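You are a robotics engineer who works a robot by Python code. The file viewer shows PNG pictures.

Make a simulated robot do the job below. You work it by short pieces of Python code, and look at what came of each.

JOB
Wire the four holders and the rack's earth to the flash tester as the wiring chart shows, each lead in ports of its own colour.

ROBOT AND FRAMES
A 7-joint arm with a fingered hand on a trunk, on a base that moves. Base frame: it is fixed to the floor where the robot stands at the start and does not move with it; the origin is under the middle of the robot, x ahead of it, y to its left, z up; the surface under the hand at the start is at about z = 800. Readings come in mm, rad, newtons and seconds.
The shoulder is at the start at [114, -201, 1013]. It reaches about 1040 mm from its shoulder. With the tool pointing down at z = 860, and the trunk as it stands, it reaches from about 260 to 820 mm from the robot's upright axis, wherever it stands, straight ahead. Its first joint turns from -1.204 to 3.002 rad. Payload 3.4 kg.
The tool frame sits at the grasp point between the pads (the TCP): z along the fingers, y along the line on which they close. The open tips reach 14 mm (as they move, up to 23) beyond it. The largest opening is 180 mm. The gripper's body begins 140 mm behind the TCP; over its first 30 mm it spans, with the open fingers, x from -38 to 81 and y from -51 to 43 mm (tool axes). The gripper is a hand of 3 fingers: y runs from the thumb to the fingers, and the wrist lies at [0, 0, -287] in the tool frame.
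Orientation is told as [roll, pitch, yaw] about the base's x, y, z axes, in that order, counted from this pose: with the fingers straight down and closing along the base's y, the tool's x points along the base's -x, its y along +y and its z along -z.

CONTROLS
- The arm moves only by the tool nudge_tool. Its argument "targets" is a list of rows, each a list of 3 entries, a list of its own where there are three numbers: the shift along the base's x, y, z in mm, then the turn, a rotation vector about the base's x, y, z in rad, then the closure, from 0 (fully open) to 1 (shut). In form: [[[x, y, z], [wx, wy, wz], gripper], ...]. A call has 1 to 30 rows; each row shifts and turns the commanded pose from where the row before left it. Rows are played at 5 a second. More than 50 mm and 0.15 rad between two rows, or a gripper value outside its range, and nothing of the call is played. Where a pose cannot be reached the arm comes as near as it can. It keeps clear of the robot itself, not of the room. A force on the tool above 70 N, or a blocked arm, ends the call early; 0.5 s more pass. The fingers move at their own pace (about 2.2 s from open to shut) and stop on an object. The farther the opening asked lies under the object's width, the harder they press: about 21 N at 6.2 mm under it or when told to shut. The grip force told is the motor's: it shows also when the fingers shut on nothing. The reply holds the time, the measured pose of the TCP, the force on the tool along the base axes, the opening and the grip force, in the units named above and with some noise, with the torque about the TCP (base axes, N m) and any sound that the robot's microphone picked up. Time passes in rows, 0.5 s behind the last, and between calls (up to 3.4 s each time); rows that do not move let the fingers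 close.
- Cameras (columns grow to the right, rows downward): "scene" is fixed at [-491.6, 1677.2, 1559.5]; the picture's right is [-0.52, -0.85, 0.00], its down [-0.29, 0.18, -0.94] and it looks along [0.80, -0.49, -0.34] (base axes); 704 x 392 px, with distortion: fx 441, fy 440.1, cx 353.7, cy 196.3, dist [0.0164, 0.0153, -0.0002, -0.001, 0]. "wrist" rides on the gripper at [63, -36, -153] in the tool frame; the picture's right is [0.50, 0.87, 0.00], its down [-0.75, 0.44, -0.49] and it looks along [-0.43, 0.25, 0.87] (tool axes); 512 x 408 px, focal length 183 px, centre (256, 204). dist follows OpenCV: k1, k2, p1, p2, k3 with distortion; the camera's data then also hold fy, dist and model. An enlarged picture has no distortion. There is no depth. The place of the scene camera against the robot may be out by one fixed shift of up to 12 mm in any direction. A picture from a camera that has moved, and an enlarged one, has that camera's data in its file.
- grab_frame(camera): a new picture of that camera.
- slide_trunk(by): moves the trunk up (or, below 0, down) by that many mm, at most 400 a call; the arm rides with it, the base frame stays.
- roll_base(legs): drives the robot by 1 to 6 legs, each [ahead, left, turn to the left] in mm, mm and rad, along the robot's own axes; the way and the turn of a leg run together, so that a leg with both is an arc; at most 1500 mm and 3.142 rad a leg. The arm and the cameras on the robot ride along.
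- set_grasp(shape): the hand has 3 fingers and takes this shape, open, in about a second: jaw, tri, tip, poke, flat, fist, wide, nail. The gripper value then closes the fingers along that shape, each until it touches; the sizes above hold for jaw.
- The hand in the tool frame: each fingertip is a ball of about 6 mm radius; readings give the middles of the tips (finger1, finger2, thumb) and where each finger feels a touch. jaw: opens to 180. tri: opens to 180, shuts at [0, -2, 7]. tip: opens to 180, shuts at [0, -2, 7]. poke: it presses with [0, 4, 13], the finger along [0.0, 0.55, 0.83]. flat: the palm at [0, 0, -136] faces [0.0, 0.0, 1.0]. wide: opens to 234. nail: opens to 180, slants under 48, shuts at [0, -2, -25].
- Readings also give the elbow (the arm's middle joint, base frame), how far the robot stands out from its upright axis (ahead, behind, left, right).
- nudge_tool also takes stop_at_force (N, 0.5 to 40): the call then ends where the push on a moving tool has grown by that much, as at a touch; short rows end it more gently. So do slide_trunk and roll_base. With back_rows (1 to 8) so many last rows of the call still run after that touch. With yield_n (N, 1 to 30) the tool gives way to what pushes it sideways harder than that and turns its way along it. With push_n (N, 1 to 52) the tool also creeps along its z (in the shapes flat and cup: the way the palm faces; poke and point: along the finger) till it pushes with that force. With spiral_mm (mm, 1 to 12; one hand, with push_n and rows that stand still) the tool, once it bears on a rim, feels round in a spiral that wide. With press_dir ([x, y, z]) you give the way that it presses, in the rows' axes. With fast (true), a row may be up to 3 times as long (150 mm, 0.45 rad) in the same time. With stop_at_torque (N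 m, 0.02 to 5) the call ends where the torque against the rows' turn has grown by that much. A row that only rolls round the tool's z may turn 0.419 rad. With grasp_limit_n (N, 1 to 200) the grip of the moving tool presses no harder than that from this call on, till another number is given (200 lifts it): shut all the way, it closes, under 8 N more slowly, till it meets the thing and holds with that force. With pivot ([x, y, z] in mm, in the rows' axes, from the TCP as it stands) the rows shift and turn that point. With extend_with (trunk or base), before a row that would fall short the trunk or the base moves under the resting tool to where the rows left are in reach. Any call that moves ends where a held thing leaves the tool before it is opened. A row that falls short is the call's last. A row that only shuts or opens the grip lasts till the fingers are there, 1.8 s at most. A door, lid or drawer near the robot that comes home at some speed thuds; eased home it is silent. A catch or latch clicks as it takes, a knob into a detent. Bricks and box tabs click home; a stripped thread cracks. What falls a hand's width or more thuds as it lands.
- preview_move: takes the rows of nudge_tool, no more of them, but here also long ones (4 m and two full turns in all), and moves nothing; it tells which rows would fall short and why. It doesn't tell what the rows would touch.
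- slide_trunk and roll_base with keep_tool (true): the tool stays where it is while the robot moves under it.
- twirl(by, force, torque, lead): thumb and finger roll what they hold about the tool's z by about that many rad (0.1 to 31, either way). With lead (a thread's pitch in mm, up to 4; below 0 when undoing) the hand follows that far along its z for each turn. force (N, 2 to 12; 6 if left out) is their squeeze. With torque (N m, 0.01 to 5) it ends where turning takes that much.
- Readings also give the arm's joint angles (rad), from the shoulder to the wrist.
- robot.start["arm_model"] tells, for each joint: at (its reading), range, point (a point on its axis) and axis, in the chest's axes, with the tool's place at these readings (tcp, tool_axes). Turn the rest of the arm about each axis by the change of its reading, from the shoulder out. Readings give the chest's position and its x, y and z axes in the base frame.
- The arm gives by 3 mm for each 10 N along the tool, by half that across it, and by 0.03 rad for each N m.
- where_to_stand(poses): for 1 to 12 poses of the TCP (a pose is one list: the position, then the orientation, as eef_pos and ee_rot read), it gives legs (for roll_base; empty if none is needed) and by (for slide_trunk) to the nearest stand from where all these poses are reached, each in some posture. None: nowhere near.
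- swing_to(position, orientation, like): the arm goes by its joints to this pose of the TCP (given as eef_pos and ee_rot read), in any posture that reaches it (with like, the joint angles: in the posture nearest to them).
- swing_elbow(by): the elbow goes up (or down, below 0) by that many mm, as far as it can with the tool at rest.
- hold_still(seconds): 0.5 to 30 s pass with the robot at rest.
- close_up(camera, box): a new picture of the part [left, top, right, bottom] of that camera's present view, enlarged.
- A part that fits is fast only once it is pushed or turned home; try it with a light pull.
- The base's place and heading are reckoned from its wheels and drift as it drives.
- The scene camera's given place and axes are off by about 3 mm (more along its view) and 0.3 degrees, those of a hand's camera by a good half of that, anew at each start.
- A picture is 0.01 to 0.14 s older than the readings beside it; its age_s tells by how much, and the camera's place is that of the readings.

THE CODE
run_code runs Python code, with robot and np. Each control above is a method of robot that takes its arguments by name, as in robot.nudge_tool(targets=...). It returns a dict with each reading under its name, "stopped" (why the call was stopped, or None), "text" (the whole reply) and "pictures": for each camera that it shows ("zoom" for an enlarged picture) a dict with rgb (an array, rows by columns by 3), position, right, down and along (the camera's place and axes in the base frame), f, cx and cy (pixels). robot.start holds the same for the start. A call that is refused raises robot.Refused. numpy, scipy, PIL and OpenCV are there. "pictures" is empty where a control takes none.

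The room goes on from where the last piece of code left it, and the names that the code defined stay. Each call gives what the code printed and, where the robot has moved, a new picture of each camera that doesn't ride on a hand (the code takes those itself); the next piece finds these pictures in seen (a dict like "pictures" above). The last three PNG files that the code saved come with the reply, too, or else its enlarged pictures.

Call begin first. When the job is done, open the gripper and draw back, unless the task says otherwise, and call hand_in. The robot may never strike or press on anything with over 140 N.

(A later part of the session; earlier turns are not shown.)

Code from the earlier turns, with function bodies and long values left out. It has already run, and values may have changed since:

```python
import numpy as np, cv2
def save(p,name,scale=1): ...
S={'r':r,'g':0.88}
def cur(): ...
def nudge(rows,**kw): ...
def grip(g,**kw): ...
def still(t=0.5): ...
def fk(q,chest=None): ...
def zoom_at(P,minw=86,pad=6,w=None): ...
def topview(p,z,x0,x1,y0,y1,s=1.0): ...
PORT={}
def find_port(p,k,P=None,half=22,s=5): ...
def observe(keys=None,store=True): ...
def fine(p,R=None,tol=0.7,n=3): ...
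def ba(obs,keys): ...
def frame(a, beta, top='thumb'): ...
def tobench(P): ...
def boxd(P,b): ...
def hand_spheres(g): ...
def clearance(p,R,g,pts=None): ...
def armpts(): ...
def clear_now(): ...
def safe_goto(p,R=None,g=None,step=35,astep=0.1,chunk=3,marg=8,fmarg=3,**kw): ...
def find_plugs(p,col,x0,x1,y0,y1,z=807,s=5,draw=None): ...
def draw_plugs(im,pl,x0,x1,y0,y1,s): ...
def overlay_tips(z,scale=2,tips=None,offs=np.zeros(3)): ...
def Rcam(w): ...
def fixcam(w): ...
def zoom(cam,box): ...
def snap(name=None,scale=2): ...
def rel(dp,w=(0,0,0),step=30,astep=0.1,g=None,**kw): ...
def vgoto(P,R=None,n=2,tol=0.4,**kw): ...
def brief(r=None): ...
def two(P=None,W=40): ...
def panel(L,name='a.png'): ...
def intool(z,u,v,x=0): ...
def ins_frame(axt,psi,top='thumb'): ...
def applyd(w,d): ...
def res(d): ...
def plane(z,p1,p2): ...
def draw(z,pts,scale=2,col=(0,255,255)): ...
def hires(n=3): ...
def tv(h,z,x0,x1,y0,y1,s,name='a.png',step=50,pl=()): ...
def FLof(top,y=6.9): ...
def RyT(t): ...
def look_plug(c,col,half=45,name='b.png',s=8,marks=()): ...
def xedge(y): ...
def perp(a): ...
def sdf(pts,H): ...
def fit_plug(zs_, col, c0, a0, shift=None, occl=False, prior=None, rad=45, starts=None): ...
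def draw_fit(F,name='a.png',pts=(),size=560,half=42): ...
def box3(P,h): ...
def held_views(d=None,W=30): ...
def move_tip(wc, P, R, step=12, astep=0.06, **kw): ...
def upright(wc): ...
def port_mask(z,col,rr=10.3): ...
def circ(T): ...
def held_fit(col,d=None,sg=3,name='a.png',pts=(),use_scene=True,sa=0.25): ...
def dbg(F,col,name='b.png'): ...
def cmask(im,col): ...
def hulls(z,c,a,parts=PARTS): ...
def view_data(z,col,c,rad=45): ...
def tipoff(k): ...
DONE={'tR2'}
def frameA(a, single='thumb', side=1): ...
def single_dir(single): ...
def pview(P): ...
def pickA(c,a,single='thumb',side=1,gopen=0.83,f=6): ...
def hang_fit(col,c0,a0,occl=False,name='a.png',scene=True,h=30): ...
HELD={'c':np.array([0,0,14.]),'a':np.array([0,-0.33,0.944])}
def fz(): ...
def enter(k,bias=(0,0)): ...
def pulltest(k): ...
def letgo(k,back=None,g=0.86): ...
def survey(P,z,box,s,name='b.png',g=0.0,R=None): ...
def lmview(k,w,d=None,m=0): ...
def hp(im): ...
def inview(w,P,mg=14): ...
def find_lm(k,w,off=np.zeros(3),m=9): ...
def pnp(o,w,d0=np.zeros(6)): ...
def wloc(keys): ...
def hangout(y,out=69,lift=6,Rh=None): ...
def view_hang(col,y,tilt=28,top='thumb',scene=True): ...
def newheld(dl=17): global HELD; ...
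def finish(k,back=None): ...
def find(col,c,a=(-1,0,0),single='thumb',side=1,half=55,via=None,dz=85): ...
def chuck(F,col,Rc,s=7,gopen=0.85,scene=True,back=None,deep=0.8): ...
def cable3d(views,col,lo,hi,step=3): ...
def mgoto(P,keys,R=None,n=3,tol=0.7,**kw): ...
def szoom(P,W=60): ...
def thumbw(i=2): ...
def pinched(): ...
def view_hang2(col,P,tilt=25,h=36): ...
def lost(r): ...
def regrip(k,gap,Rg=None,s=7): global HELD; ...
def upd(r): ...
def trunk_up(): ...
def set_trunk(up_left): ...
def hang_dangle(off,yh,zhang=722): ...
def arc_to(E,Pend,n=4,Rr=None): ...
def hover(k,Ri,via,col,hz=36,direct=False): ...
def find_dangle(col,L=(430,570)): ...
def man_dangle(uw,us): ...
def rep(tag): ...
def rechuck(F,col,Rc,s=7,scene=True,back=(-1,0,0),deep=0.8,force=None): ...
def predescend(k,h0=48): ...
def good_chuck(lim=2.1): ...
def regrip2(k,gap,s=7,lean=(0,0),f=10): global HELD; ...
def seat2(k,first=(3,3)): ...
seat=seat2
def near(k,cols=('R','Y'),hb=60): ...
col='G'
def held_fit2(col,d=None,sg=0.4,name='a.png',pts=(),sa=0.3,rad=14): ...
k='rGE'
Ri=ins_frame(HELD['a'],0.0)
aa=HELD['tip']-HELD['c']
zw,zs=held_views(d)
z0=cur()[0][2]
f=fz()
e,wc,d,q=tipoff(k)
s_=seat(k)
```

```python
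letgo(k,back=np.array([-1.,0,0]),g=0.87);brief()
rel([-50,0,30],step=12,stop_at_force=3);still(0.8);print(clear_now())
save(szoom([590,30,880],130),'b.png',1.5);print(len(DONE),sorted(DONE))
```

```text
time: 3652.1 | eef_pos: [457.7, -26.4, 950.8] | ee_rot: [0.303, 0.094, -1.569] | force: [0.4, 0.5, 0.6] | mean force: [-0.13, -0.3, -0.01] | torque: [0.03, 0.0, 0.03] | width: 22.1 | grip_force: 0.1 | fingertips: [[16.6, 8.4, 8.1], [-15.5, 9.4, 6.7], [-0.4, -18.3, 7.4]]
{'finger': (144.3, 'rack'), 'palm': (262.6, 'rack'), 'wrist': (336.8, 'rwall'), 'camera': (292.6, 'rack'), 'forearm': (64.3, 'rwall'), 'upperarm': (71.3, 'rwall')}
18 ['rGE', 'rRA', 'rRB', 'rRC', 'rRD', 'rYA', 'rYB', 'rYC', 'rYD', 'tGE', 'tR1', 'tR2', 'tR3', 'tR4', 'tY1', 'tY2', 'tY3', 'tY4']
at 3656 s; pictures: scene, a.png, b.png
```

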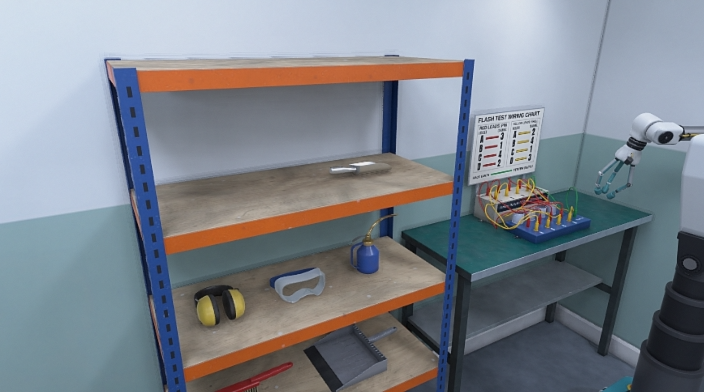

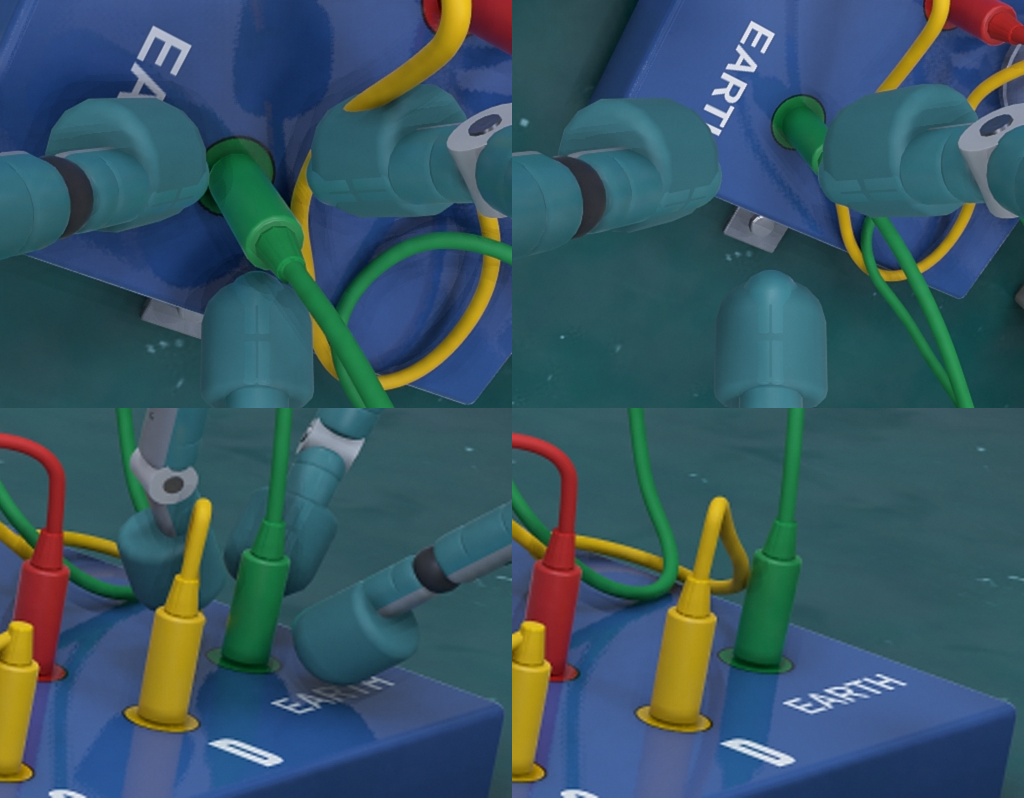

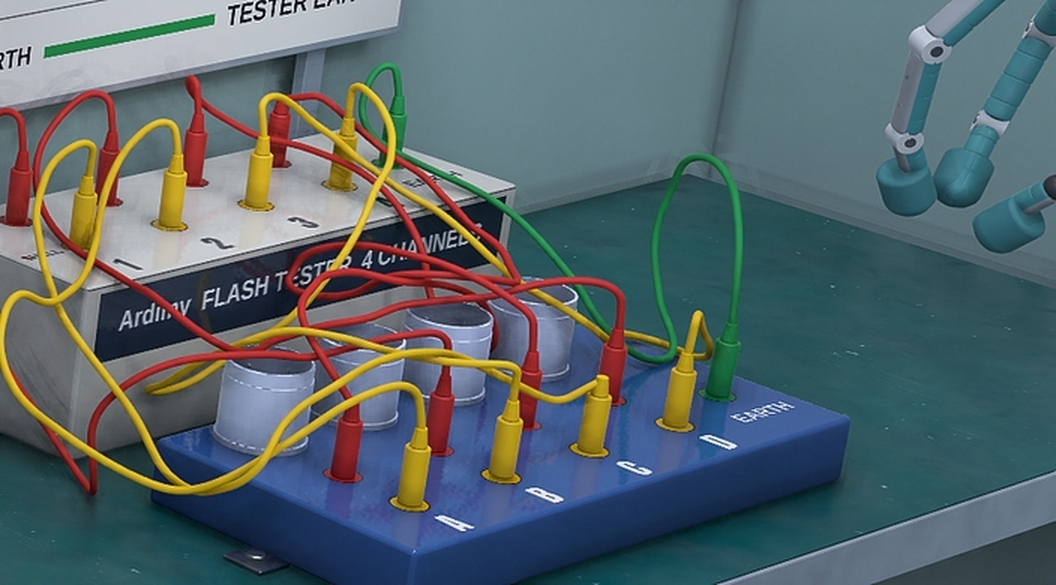

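```python
Rv=frame([-1,0,0],np.radians(-28),'thumb')
r=safe_goto([400,40,1080],Ri,g=0.0)
r=r and safe_goto([520,40,1130],Rv,g=0.0);still(0.8);print(clear_now())
h=hires(3);tv(h,880,450,830,-110,420,2.4,'a.png')
save(szoom([810,110,1080],100),'b.png',1.4)
```

```text
PREVIEW would fall short: row 1 (row 1: joint 4 at its end (1 is at the shoulder); short by 116.0 mm and 0.105 rad; another posture of the arm reaches the last pose; with extend_with the robot looks for a place from which the rows are in reach)
fingertips at the last pose, as now bent (base frame): [[410.0, 56.0, 1075.0], [411.0, 24.0, 1076.0], [384.0, 40.0, 1068.0]]
{'finger': (155.3, 'rack'), 'palm': (262.6, 'rack'), 'wrist': (336.8, 'rwall'), 'camera': (292.6, 'rack'), 'forearm': (64.3, 'rwall'), 'upperarm': (71.3, 'rwall')}
at 3657 s; pictures: scene, a.png, b.png
```

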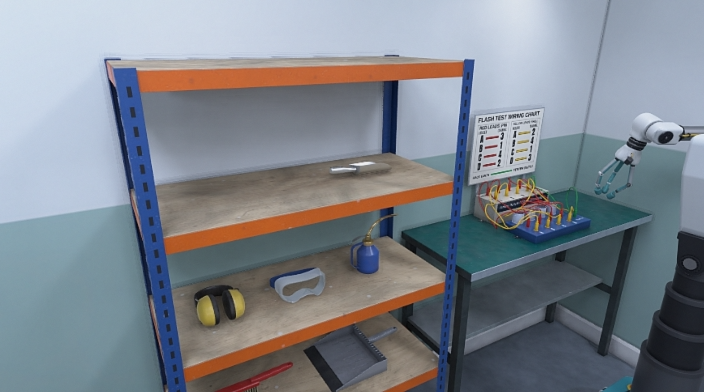

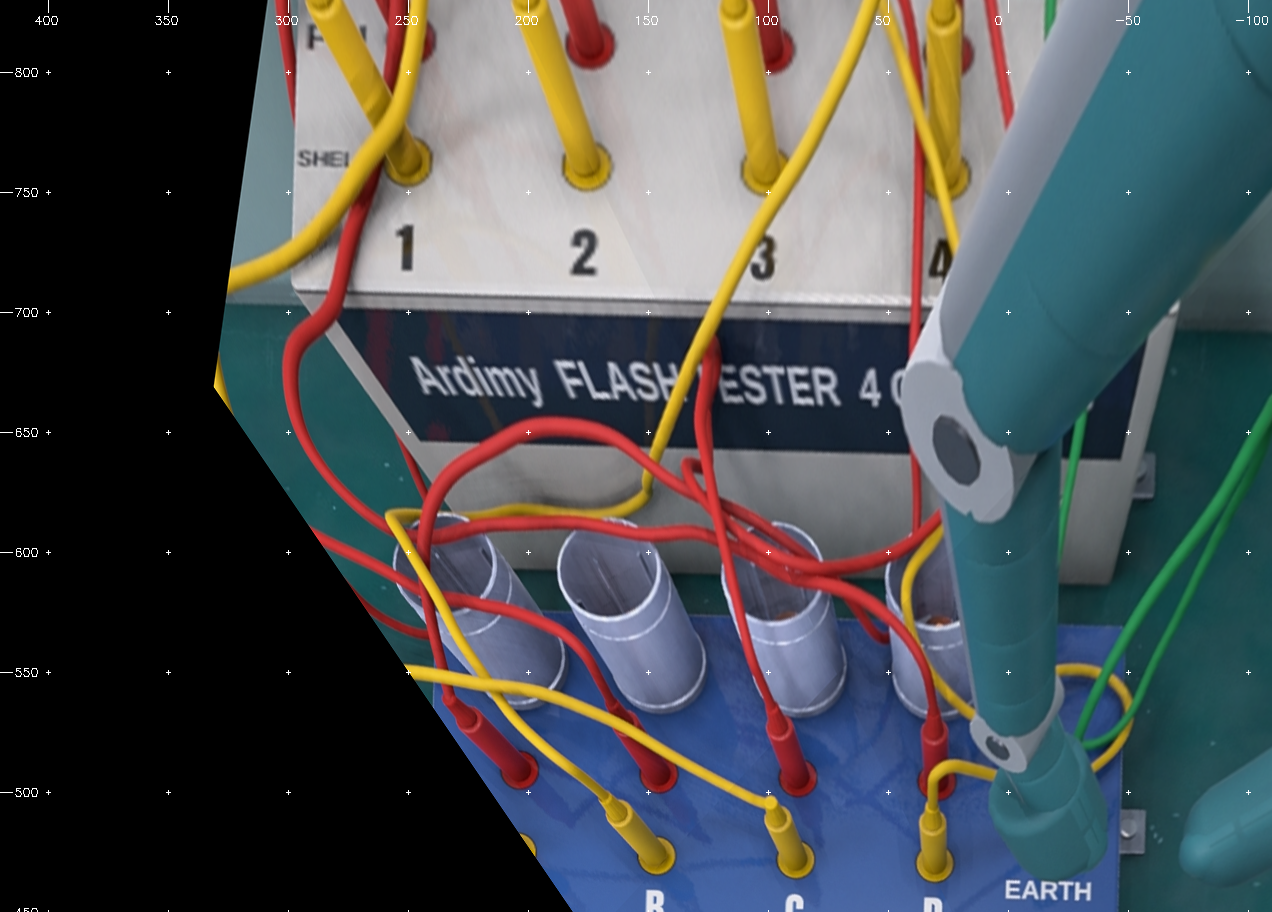

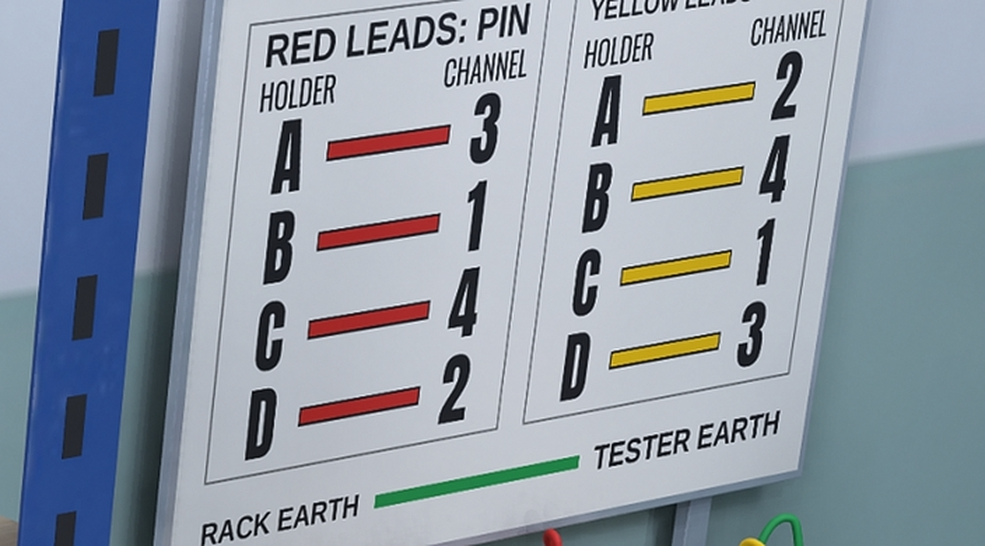

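```python
r=safe_goto([440,40,1030],Ri,g=0.9)
r=r and safe_goto([540,90,1110],Rv,g=0.9);still(0.8);print(clear_now())
r=r and safe_goto([590,60,1130],Rv,g=0.0);still(0.8);print(clear_now())
h=hires(3);tv(h,880,450,830,-110,420,2.4,'a.png')
save(szoom([740,110,925],75),'b.png',1.6)
save(szoom([520,110,860],85),'c.png',1.6)
```

```text
{'finger': (216.0, 'holders'), 'palm': (289.2, 'chart'), 'wrist': (339.9, 'chart'), 'camera': (348.9, 'chart'), 'forearm': (162.6, 'rwall'), 'upperarm': (169.6, 'rwall')}
{'finger': (161.3, 'chart'), 'palm': (235.9, 'chart'), 'wrist': (294.3, 'chart'), 'camera': (295.2, 'chart'), 'forearm': (164.8, 'rwall'), 'upperarm': (171.8, 'rwall')}
at 3663 s; pictures: scene, a.png, b.png, c.png
```

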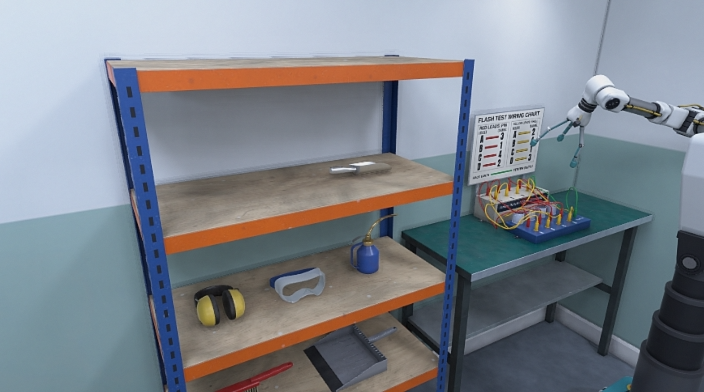

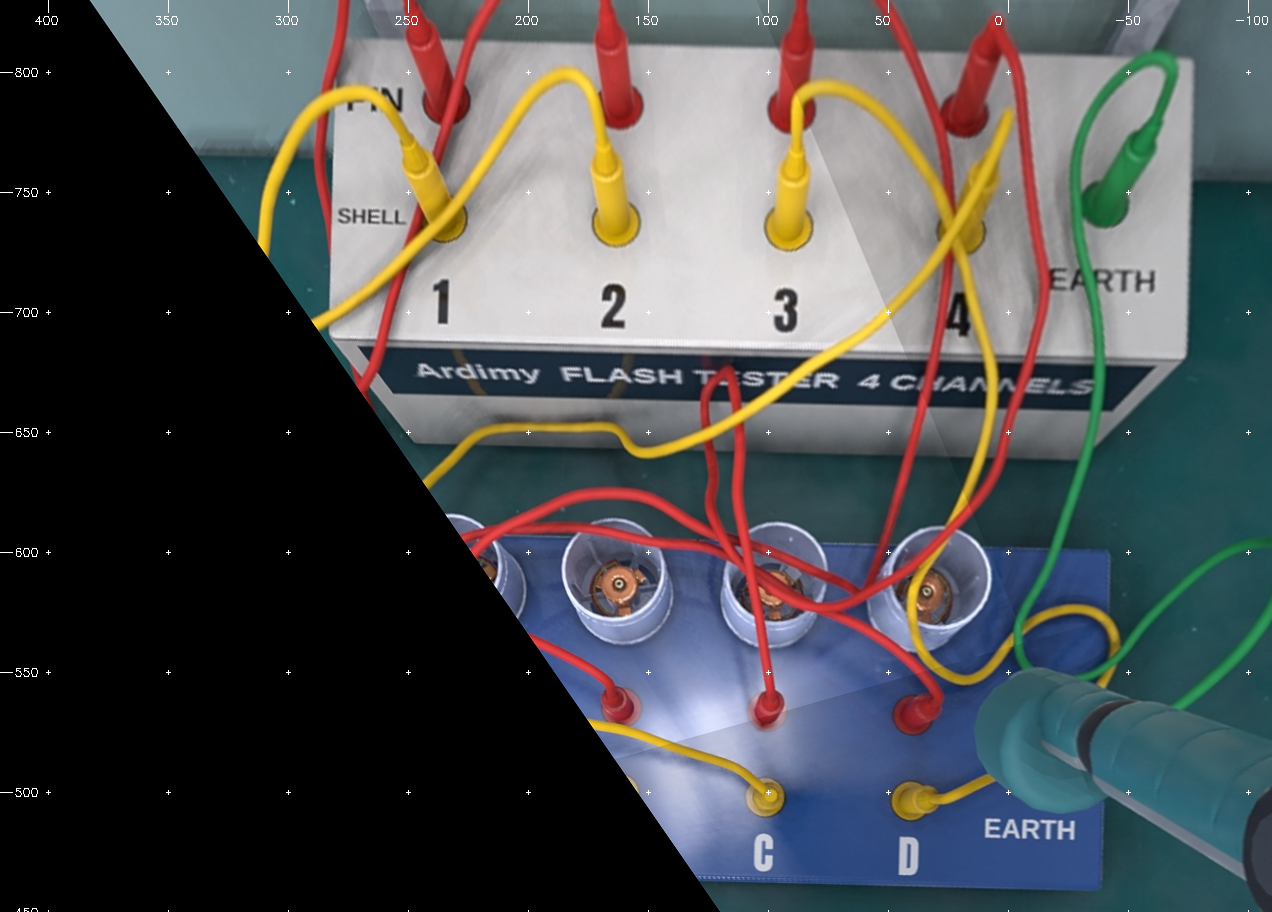

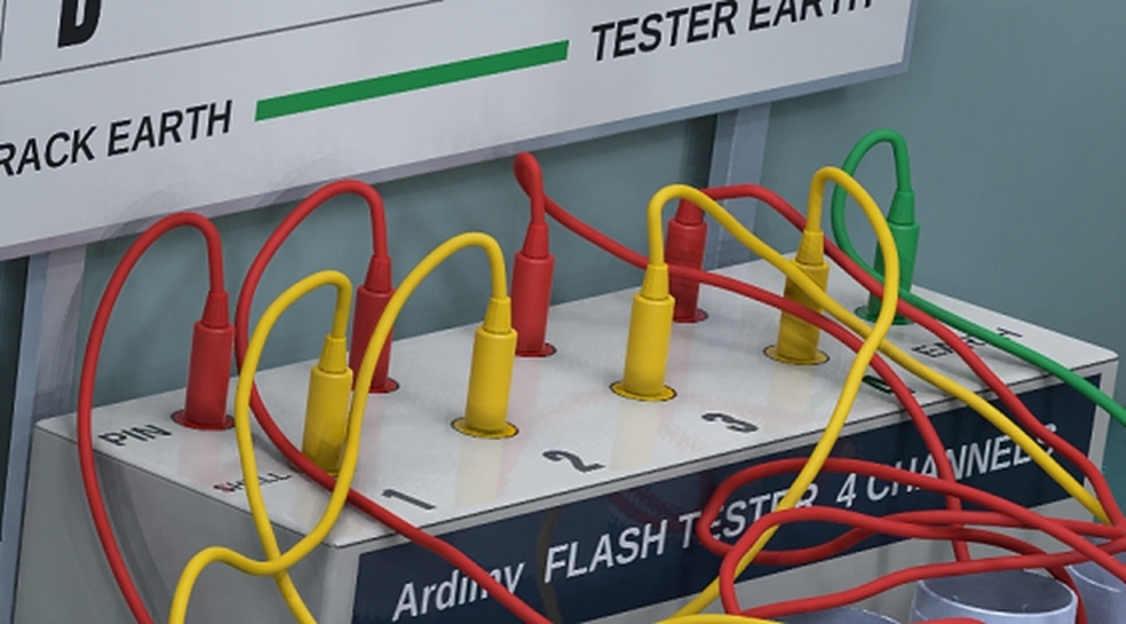

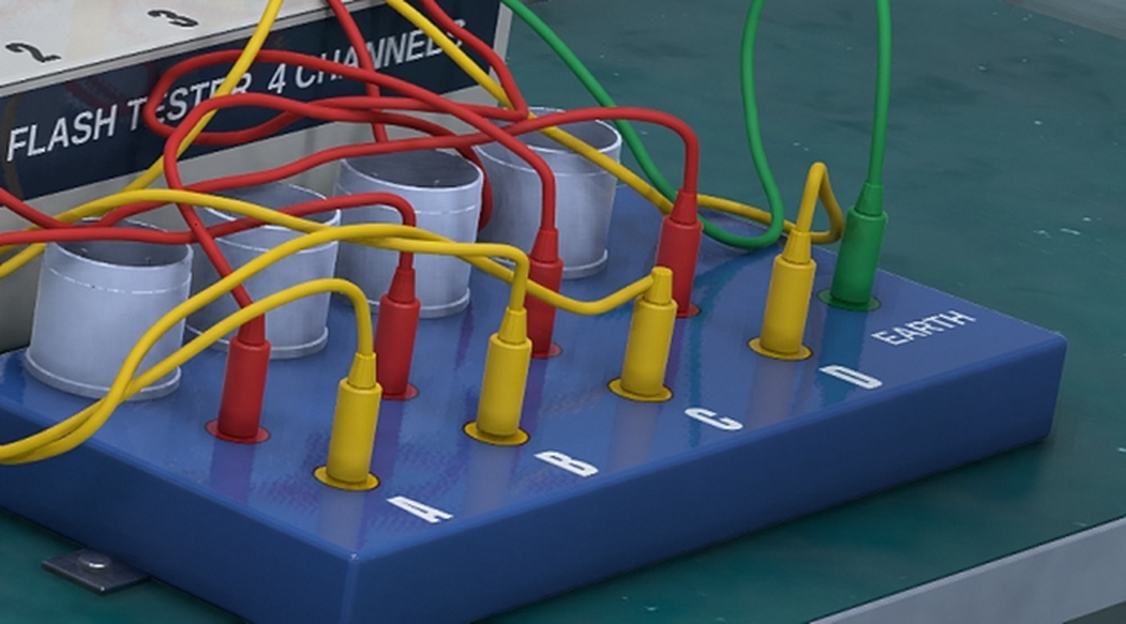

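```python
r=safe_goto([520,200,1130],Rv,g=0.0)
r=r and safe_goto([500,260,1130],Rv,g=0.0);still(0.6)
h=hires(3);tv(h,880,450,830,-110,420,2.4,'a.png')
r=r and safe_goto([370,350,1100],Ri,g=0.0);still(3.0);print(clear_now());brief()
save(szoom([610,130,880],150),'b.png',1.6)
```

```text
{'finger': (247.0, 'shelf'), 'palm': (299.3, 'shelf'), 'wrist': (290.1, 'shelf'), 'camera': (275.2, 'shelf'), 'forearm': (299.9, 'shelf'), 'upperarm': (384.0, 'rwall')}
time: 3672.6 | eef_pos: [367.8, 348.2, 1097.9] | ee_rot: [0.262, 0.005, -1.571] | force: [-0.8, 0.2, 0.1] | mean force: [-0.13, -0.09, -0.08] | torque: [-0.01, 0.0, 0.01] | width: 179.0 | grip_force: 0.2 | fingertips: [[83.3, 48.2, 6.4], [-83.5, 48.2, 7.5], [0.1, -96.3, 6.6]]
at 3673 s; pictures: scene, a.png, b.png
```

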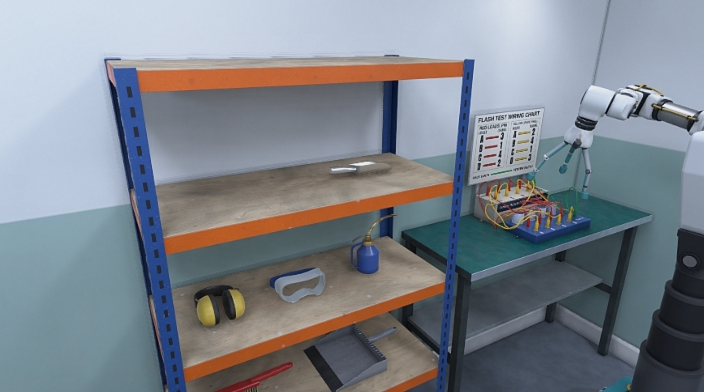

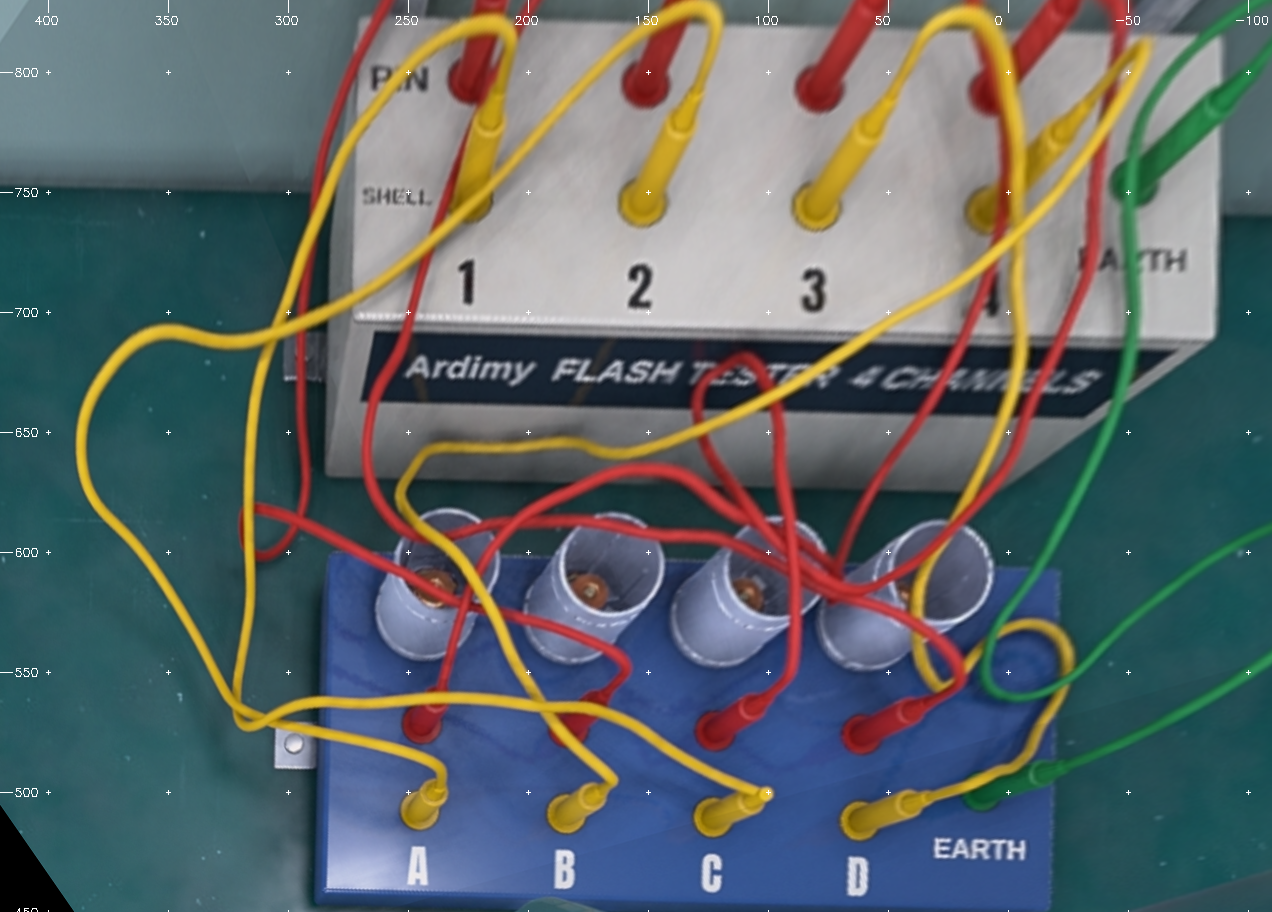

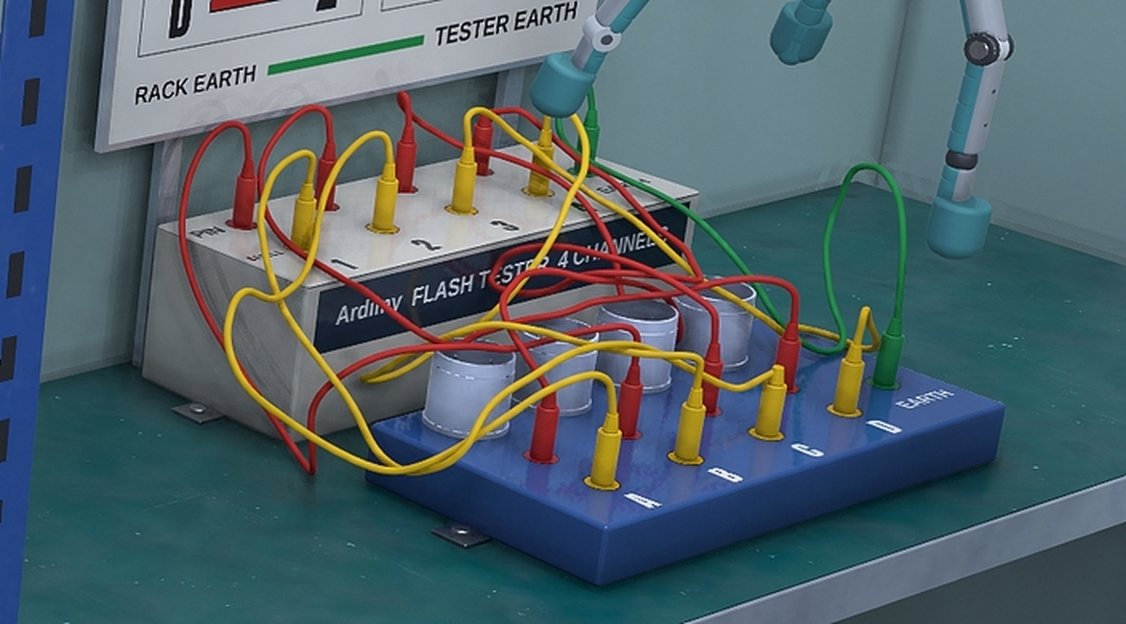

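Request:
hand_in()

```text
Handed in.
```

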